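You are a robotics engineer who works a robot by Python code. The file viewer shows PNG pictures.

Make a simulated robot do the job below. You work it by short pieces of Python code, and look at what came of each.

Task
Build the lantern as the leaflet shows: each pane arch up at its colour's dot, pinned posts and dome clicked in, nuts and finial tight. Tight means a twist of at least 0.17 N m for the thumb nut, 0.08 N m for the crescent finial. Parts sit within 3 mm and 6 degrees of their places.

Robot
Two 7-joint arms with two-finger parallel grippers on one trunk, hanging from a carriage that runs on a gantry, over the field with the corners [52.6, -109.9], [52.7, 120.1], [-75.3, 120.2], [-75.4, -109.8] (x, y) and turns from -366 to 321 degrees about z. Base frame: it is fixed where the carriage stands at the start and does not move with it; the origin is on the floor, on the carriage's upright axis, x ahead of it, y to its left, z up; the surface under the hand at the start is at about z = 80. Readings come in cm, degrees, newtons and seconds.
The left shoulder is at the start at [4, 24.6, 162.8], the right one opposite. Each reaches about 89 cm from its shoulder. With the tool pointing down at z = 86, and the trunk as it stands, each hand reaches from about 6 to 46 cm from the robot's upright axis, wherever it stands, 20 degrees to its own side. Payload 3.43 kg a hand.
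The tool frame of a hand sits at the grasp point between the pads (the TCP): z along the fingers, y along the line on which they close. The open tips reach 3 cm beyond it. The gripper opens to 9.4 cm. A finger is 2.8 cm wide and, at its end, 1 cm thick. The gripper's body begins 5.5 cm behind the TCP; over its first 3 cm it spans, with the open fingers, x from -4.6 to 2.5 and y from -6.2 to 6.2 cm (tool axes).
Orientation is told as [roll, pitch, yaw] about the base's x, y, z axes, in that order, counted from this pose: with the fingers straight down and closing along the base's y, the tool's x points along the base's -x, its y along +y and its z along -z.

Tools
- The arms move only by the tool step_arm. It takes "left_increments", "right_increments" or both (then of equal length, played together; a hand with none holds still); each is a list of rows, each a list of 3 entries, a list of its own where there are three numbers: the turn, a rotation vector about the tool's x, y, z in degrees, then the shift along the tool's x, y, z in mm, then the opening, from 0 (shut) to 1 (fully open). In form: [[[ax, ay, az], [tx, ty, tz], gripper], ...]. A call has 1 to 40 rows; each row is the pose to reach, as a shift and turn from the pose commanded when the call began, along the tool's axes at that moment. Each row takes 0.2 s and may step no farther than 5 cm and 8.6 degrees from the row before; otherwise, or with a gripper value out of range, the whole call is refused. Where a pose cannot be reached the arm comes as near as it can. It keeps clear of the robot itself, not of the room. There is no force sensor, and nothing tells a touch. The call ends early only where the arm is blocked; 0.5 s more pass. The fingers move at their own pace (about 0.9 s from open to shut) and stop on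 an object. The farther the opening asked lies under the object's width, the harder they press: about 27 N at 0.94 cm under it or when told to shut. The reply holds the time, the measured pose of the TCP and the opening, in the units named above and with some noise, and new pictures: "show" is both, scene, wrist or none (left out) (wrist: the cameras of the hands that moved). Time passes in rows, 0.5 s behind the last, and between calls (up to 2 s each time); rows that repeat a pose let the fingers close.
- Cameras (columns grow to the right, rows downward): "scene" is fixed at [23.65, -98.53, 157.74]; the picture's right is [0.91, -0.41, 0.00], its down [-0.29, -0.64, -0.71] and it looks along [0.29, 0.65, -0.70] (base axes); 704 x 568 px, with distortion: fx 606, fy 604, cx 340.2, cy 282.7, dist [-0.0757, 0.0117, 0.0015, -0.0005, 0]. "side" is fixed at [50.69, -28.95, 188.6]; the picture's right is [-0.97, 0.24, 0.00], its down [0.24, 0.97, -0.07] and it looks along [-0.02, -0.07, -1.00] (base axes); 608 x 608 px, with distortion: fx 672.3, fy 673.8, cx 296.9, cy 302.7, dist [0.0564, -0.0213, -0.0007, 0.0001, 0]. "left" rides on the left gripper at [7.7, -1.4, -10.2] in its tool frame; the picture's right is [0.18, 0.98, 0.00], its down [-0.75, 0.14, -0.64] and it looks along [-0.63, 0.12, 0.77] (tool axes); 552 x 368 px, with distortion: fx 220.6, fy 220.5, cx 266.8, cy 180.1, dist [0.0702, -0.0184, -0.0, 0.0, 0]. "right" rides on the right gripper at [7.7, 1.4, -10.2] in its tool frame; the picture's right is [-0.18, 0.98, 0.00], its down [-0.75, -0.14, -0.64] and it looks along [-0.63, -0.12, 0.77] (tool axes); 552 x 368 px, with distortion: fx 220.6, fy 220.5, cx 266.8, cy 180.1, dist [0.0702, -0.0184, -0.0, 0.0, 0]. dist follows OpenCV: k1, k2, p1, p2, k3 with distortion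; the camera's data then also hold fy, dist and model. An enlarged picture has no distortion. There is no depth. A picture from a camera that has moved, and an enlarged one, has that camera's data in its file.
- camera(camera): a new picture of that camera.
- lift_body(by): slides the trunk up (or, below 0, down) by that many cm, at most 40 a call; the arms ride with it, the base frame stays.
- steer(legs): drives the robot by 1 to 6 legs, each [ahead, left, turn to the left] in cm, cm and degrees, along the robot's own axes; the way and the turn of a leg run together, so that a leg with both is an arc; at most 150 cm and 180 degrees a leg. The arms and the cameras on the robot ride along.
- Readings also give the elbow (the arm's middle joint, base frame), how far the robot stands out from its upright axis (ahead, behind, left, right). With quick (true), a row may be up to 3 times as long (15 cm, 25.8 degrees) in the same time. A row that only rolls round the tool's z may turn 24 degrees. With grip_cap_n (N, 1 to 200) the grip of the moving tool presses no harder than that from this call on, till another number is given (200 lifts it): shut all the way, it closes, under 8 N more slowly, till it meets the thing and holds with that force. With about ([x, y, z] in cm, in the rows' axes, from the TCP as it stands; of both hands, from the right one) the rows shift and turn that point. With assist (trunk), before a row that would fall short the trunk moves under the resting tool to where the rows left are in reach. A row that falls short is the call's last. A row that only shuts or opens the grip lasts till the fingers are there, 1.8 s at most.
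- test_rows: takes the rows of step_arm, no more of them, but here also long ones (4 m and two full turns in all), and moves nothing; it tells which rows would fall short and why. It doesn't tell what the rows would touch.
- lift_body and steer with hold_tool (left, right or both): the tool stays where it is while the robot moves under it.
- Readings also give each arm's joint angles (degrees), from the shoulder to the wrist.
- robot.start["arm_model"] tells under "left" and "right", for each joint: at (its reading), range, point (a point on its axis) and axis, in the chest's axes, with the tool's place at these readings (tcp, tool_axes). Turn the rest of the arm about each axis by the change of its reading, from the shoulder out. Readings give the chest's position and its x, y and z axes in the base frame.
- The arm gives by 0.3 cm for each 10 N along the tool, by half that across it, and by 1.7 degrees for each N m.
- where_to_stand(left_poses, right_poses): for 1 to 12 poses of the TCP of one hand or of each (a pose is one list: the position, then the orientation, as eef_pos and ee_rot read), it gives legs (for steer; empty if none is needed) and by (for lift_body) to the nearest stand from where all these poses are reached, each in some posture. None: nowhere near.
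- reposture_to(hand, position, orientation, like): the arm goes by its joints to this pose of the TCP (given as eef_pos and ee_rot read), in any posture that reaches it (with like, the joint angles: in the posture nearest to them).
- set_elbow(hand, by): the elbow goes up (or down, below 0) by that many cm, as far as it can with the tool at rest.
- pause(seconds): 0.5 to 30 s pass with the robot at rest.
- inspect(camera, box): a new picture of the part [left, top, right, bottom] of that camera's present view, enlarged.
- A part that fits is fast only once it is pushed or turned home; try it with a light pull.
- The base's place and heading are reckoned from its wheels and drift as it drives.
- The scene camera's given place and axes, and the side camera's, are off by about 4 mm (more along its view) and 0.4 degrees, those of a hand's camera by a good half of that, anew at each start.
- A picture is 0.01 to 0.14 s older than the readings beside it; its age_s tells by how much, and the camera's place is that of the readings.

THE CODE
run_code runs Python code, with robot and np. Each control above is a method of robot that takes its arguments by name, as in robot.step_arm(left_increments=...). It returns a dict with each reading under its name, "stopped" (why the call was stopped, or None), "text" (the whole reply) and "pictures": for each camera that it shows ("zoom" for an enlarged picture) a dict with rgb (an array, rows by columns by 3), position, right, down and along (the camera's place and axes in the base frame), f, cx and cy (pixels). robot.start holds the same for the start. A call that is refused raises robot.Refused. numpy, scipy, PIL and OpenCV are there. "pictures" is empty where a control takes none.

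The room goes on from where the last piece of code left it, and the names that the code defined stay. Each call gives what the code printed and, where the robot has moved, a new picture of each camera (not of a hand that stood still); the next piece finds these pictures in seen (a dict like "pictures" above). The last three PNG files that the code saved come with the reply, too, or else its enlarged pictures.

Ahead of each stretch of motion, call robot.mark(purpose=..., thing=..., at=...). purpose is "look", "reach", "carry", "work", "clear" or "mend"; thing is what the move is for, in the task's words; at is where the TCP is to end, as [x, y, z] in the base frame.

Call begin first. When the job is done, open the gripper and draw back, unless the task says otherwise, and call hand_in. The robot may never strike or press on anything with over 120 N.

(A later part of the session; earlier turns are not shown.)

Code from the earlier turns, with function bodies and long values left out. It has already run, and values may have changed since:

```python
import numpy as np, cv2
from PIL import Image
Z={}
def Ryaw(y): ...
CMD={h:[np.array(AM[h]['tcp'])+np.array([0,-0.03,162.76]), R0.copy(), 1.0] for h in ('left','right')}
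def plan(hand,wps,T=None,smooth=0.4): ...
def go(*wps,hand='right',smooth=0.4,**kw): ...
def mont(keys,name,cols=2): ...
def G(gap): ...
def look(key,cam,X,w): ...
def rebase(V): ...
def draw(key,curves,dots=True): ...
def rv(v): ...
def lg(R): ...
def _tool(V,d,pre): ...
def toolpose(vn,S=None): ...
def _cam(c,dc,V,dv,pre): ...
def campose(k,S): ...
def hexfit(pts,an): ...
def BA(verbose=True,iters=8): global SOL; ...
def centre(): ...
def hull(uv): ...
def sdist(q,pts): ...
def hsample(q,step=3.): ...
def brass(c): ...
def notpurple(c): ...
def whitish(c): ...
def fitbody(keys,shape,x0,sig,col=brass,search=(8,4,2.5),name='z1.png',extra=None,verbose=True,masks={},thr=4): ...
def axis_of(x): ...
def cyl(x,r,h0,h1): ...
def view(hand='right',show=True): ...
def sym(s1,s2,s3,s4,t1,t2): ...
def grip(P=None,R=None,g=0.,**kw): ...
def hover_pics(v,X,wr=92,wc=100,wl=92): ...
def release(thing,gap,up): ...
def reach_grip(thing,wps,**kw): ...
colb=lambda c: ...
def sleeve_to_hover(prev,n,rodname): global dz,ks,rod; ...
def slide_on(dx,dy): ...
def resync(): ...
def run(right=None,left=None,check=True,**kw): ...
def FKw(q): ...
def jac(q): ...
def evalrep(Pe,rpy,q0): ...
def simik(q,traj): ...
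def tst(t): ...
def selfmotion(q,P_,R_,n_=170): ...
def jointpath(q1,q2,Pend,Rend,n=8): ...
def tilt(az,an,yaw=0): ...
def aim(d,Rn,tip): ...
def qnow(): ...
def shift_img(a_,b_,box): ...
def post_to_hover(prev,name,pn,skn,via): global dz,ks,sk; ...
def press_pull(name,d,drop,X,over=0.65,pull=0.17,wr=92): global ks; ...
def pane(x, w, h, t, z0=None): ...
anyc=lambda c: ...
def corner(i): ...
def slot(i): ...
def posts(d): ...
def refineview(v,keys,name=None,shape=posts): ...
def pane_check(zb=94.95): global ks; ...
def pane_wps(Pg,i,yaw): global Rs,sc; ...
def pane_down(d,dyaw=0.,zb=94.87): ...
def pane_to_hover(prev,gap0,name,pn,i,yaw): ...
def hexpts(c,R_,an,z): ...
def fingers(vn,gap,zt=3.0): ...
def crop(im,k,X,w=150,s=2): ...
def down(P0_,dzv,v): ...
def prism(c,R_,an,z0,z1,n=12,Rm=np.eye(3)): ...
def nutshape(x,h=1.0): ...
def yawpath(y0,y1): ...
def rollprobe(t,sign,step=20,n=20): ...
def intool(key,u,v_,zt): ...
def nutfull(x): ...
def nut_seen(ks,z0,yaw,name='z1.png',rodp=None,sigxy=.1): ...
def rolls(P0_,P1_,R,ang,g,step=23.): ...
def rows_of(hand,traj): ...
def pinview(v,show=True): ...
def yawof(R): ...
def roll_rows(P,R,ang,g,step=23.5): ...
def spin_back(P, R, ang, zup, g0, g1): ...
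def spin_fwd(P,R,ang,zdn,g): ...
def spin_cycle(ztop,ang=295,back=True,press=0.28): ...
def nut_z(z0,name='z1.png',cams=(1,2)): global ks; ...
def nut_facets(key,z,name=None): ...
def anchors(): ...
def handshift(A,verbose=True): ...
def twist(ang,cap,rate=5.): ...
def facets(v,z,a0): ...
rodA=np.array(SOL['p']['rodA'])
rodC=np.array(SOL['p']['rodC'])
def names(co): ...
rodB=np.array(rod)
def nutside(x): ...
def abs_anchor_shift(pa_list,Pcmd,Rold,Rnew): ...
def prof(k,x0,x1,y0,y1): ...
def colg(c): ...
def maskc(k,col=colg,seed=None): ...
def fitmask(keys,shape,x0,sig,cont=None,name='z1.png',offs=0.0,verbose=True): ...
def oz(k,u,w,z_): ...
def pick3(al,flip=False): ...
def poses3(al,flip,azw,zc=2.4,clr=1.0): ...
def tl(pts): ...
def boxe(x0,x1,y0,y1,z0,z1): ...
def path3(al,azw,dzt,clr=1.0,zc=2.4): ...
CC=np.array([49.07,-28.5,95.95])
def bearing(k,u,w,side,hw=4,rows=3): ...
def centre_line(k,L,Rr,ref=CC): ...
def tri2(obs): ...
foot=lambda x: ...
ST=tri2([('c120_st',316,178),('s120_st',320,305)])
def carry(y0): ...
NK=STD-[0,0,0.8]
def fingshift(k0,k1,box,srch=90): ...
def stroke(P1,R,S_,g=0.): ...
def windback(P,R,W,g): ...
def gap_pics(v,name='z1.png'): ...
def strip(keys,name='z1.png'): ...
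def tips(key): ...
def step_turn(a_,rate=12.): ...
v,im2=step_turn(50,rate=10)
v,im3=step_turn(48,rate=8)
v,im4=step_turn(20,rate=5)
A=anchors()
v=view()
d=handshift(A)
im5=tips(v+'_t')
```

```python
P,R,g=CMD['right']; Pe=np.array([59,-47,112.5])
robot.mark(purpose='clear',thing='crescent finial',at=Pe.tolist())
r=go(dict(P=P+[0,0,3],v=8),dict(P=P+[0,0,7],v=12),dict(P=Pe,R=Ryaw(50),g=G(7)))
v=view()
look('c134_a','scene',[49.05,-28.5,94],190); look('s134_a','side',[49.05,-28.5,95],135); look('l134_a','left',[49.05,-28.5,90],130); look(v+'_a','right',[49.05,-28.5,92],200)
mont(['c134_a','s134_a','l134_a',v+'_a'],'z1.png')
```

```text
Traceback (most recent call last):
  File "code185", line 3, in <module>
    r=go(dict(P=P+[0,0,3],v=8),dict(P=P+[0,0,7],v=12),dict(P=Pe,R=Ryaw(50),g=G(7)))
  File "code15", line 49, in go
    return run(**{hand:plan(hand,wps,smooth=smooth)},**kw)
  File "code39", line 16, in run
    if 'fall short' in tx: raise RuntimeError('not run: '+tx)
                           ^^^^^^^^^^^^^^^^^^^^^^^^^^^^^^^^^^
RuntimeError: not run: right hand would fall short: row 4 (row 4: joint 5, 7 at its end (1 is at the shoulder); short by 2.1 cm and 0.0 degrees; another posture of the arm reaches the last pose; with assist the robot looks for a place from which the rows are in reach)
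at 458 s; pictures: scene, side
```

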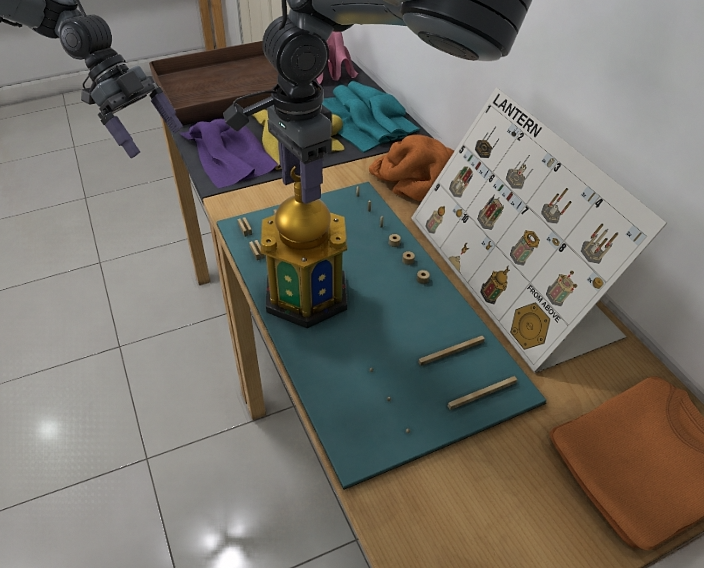

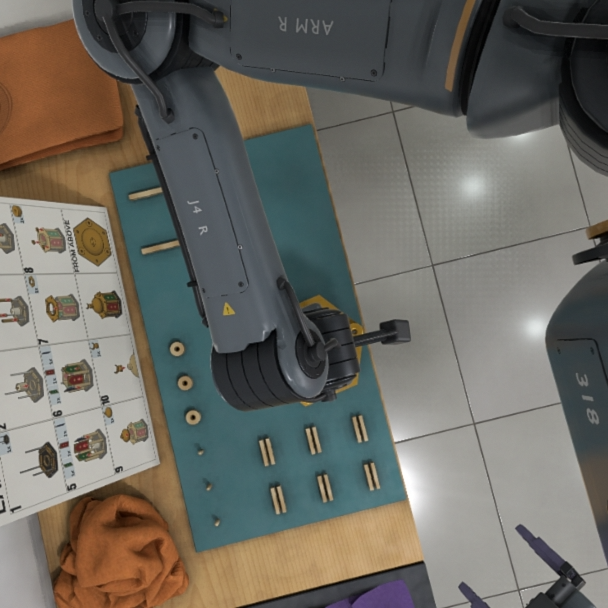

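```python
P,R,g=CMD['right']
tt=plan('right',[dict(P=P+[0,0,3],R=Ryaw(30),v=8),dict(P=P+[0,0,6.5],R=Ryaw(50),v=12),dict(P=Pe,R=Ryaw(70),g=G(7))])
print(tst(tt))
r=run(right=tt)
v=view()
look('c134_a','scene',[49.05,-28.5,94],190); look('s134_a','side',[49.05,-28.5,95],135); look('l134_a','left',[49.05,-28.5,90],130); look(v+'_a','right',[49.05,-28.5,92],200)
mont(['c134_a','s134_a','l134_a',v+'_a'],'z1.png')
```

```text
every row is in reach
t=461.3 right pos [ 59.06 -47.04 112.51] rot [0.1, -0.2, 69.8] gap 6.99 | meas-cmd [ 0.06 -0.04  0.01] [ 0.22  0.03 -0.2 ] | q [93.2, 65.8, -120.7, 121.7, -65.2, -12.9, 73.0] chest [23.95, -14.01, 152.02] stopped None
r134 read-cmd [-0.    0.    0.05] [ 0.09  0.07 -0.18]
z1.png tile 704 608
at 461 s; pictures: scene, right, side, z1.png
```

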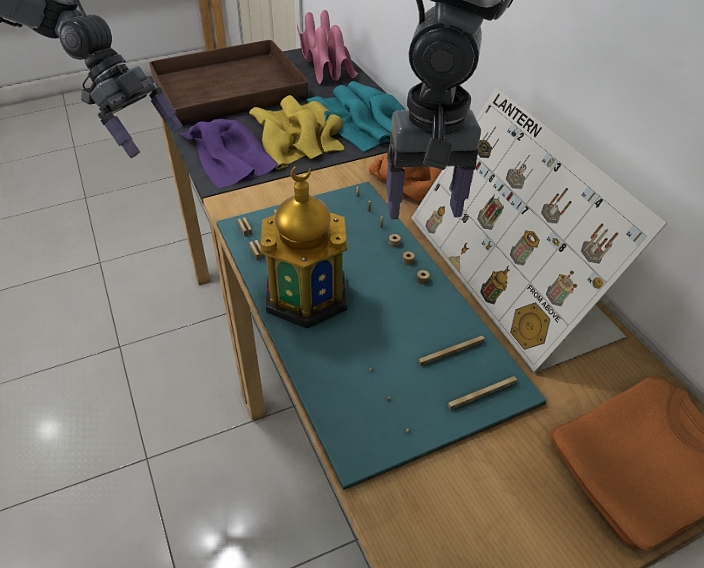

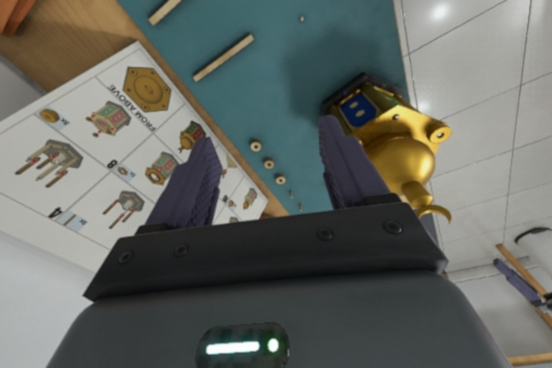

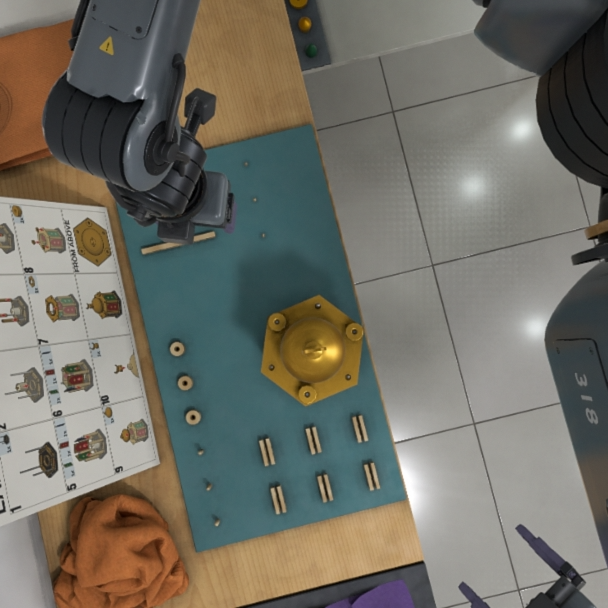

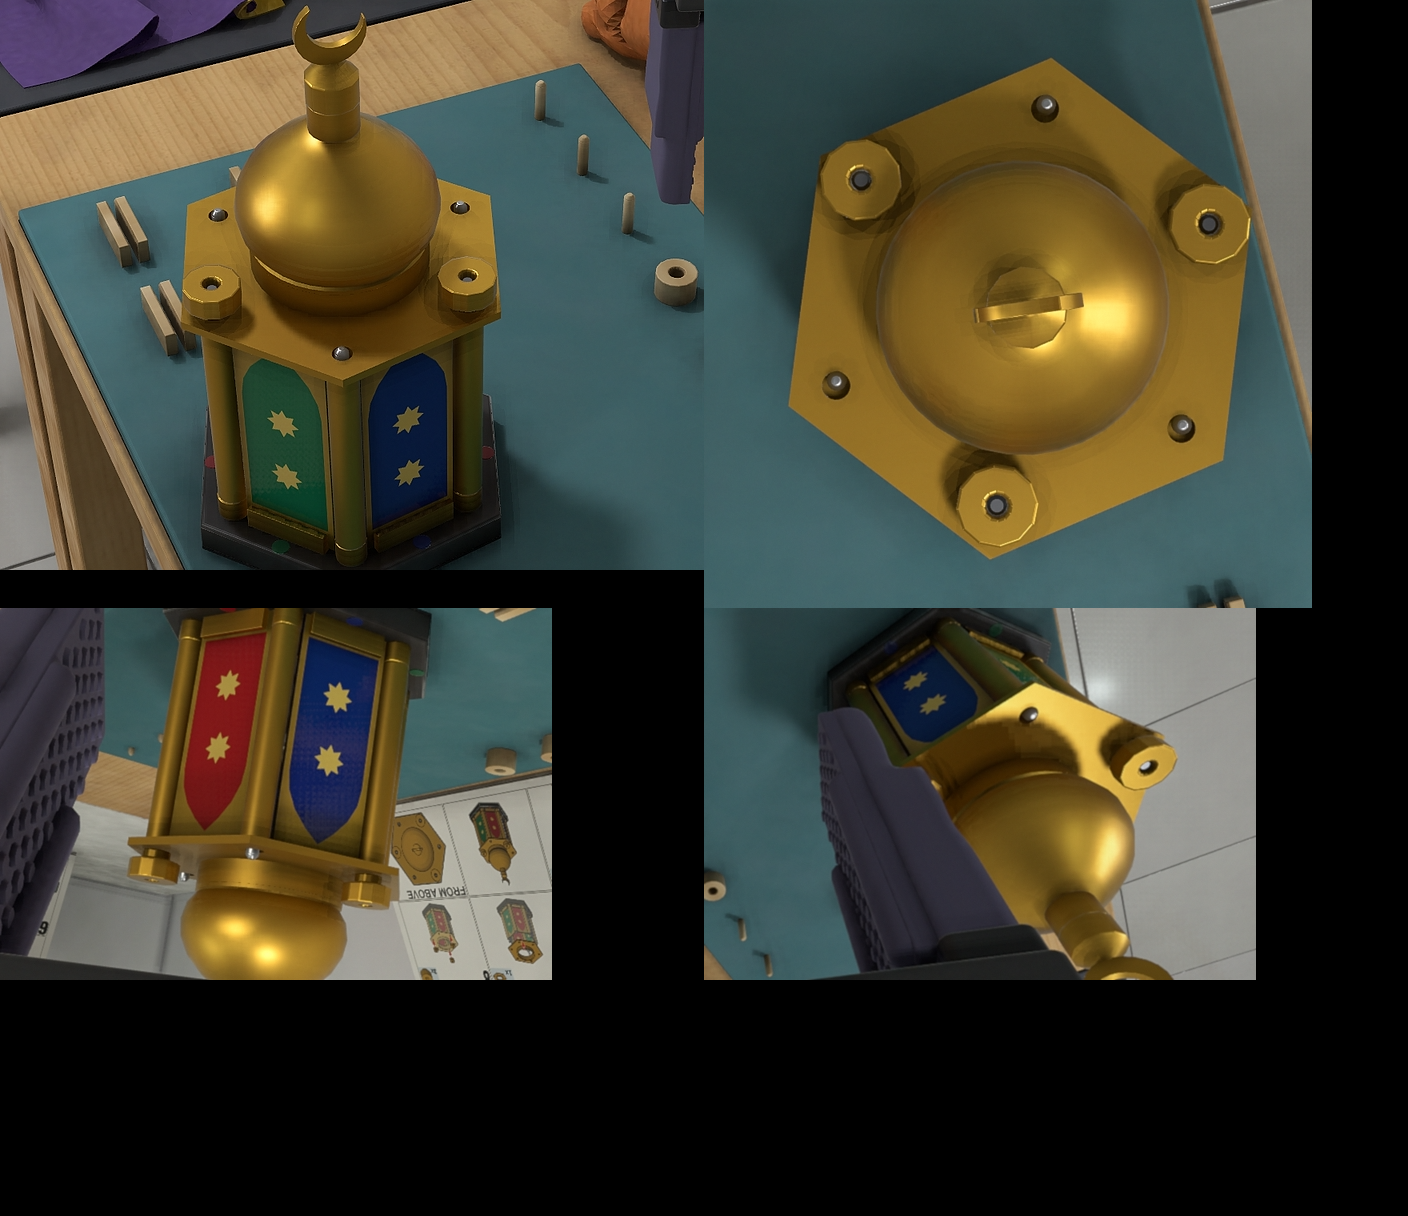

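```python
look('s135_a','side',[49.05,-28.5,96],110)
for nm,rr,a0 in (('nut 1',rodB,7.6),('nut 2',rodA,25),('nut 3',rodC,20.5)):
    look('s135_n','side',rr,40)
    x=fitbody(['s135_n'],lambda x:[prism(np.r_[x[:2],96.25],1.25,x[2],-1.0,0)],[*rr[:2],a0],[.2,.2,10],col=colb,search=(10,5,2.5),verbose=False,name=None)
    print(nm,'corners',round(x[2]%30,1),'was',a0,'off rod',(x[:2]-rr[:2]).round(2))
print('stud - centre of rods',(ST[:2]-(rodA+rodB+rodC)[:2]/3).round(2))
look('c135_f','scene',NK+[0,0,1.5],64); look('l135_b','left',CC+[0,0,0.3],66); look('c135_d','scene',CC,70)
mont(['c135_f','c135_d','l135_b'],'z1.png')
s0=robot.start['pictures']['scene']['rgb']; s1=robot.camera(camera='scene')['pictures']['scene']['rgb']
Image.fromarray(np.hstack([s0,s1])).save('z2.png')
```

```text
nut 1 corners 7.5 was 7.6 off rod [0.06 0.03]
nut 2 corners 24.9 was 25 off rod [0.04 0.06]
nut 3 corners 20.0 was 20.5 off rod [0.06 0.02]
stud - centre of rods [0.11 0.15]
z1.png tile 704 570
at 461 s; pictures: z1.png, z2.png
```

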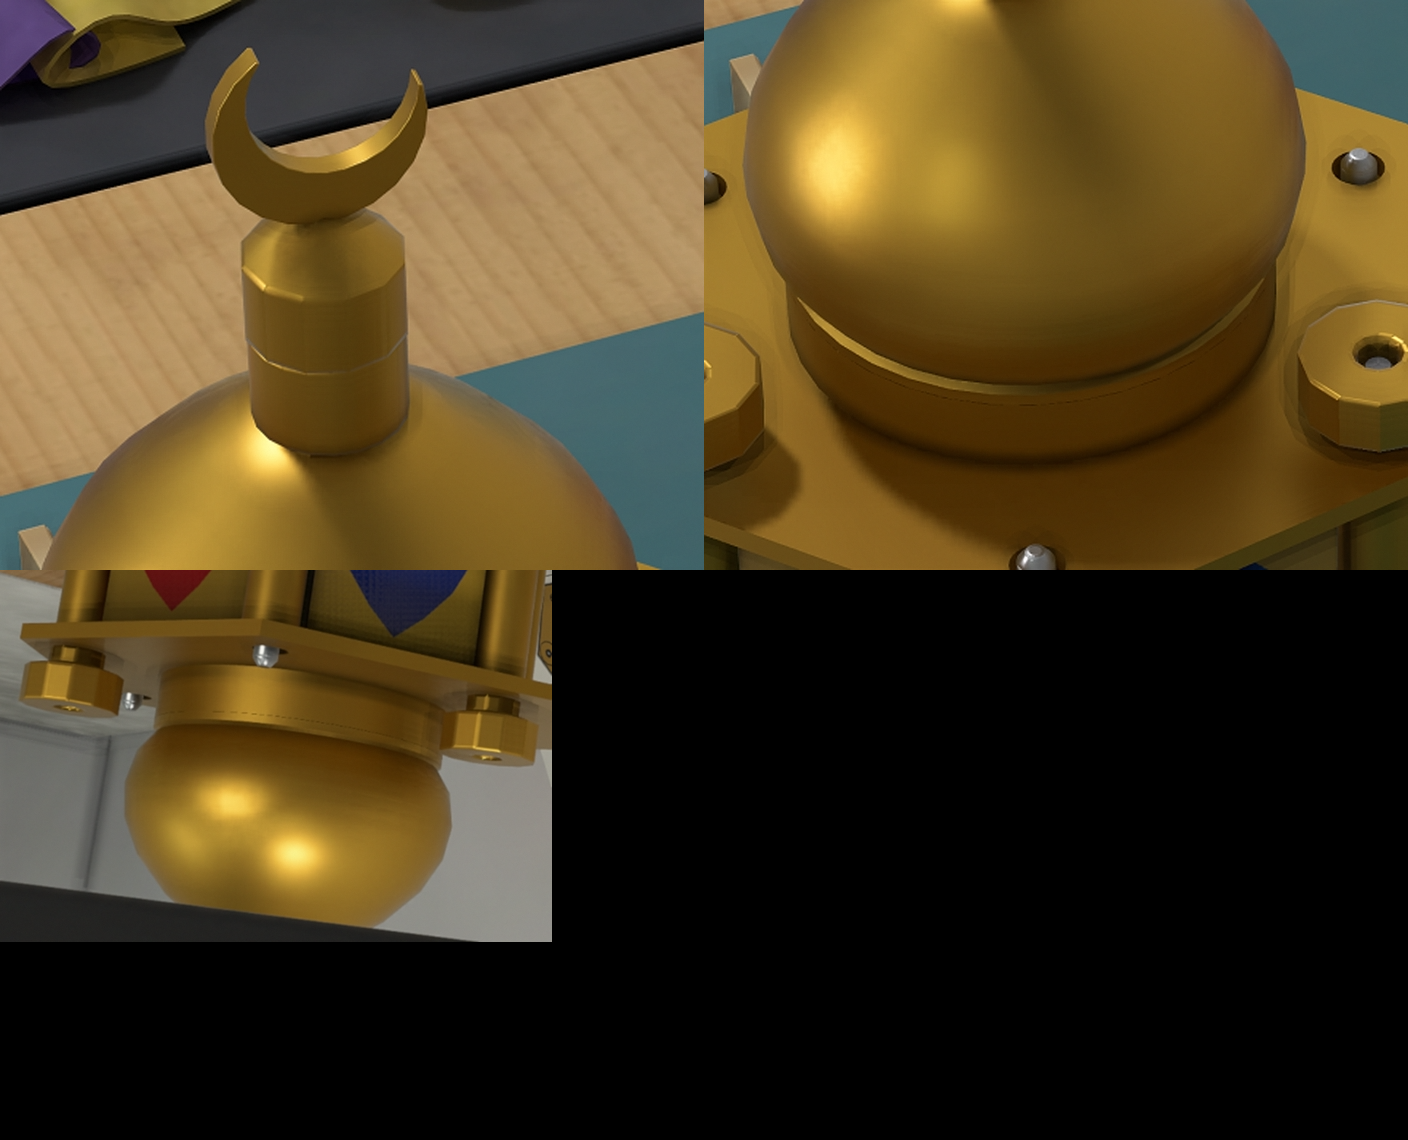

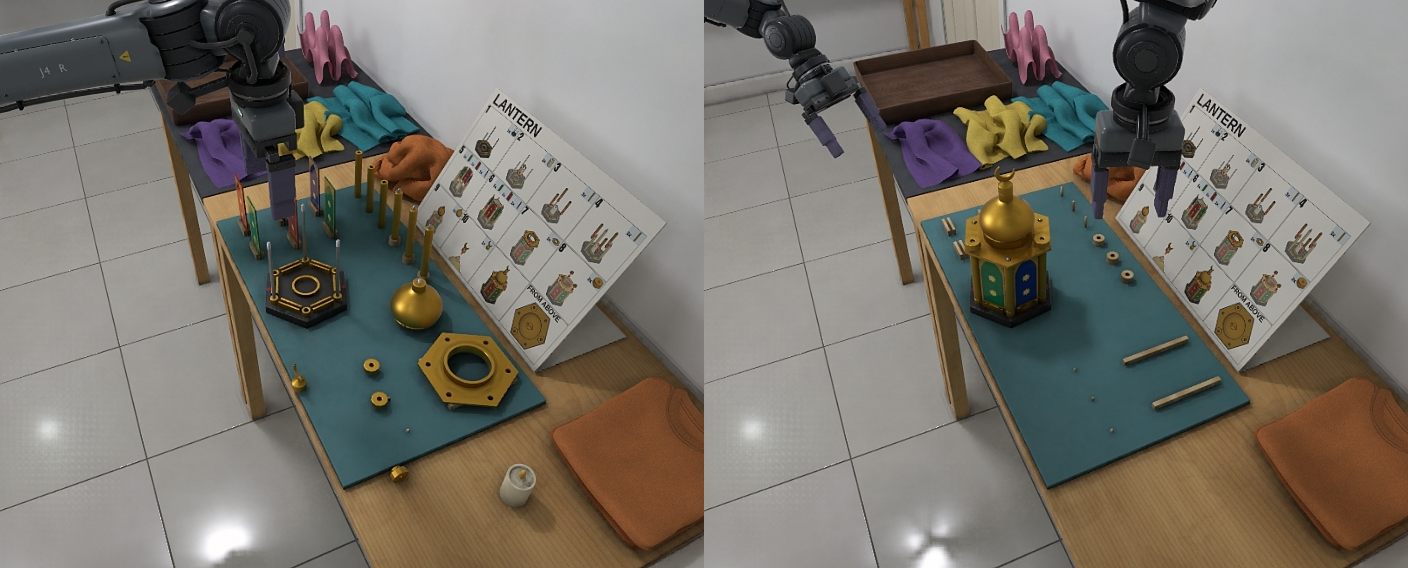

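Request:
hand_in()

```text
Handed in.
```

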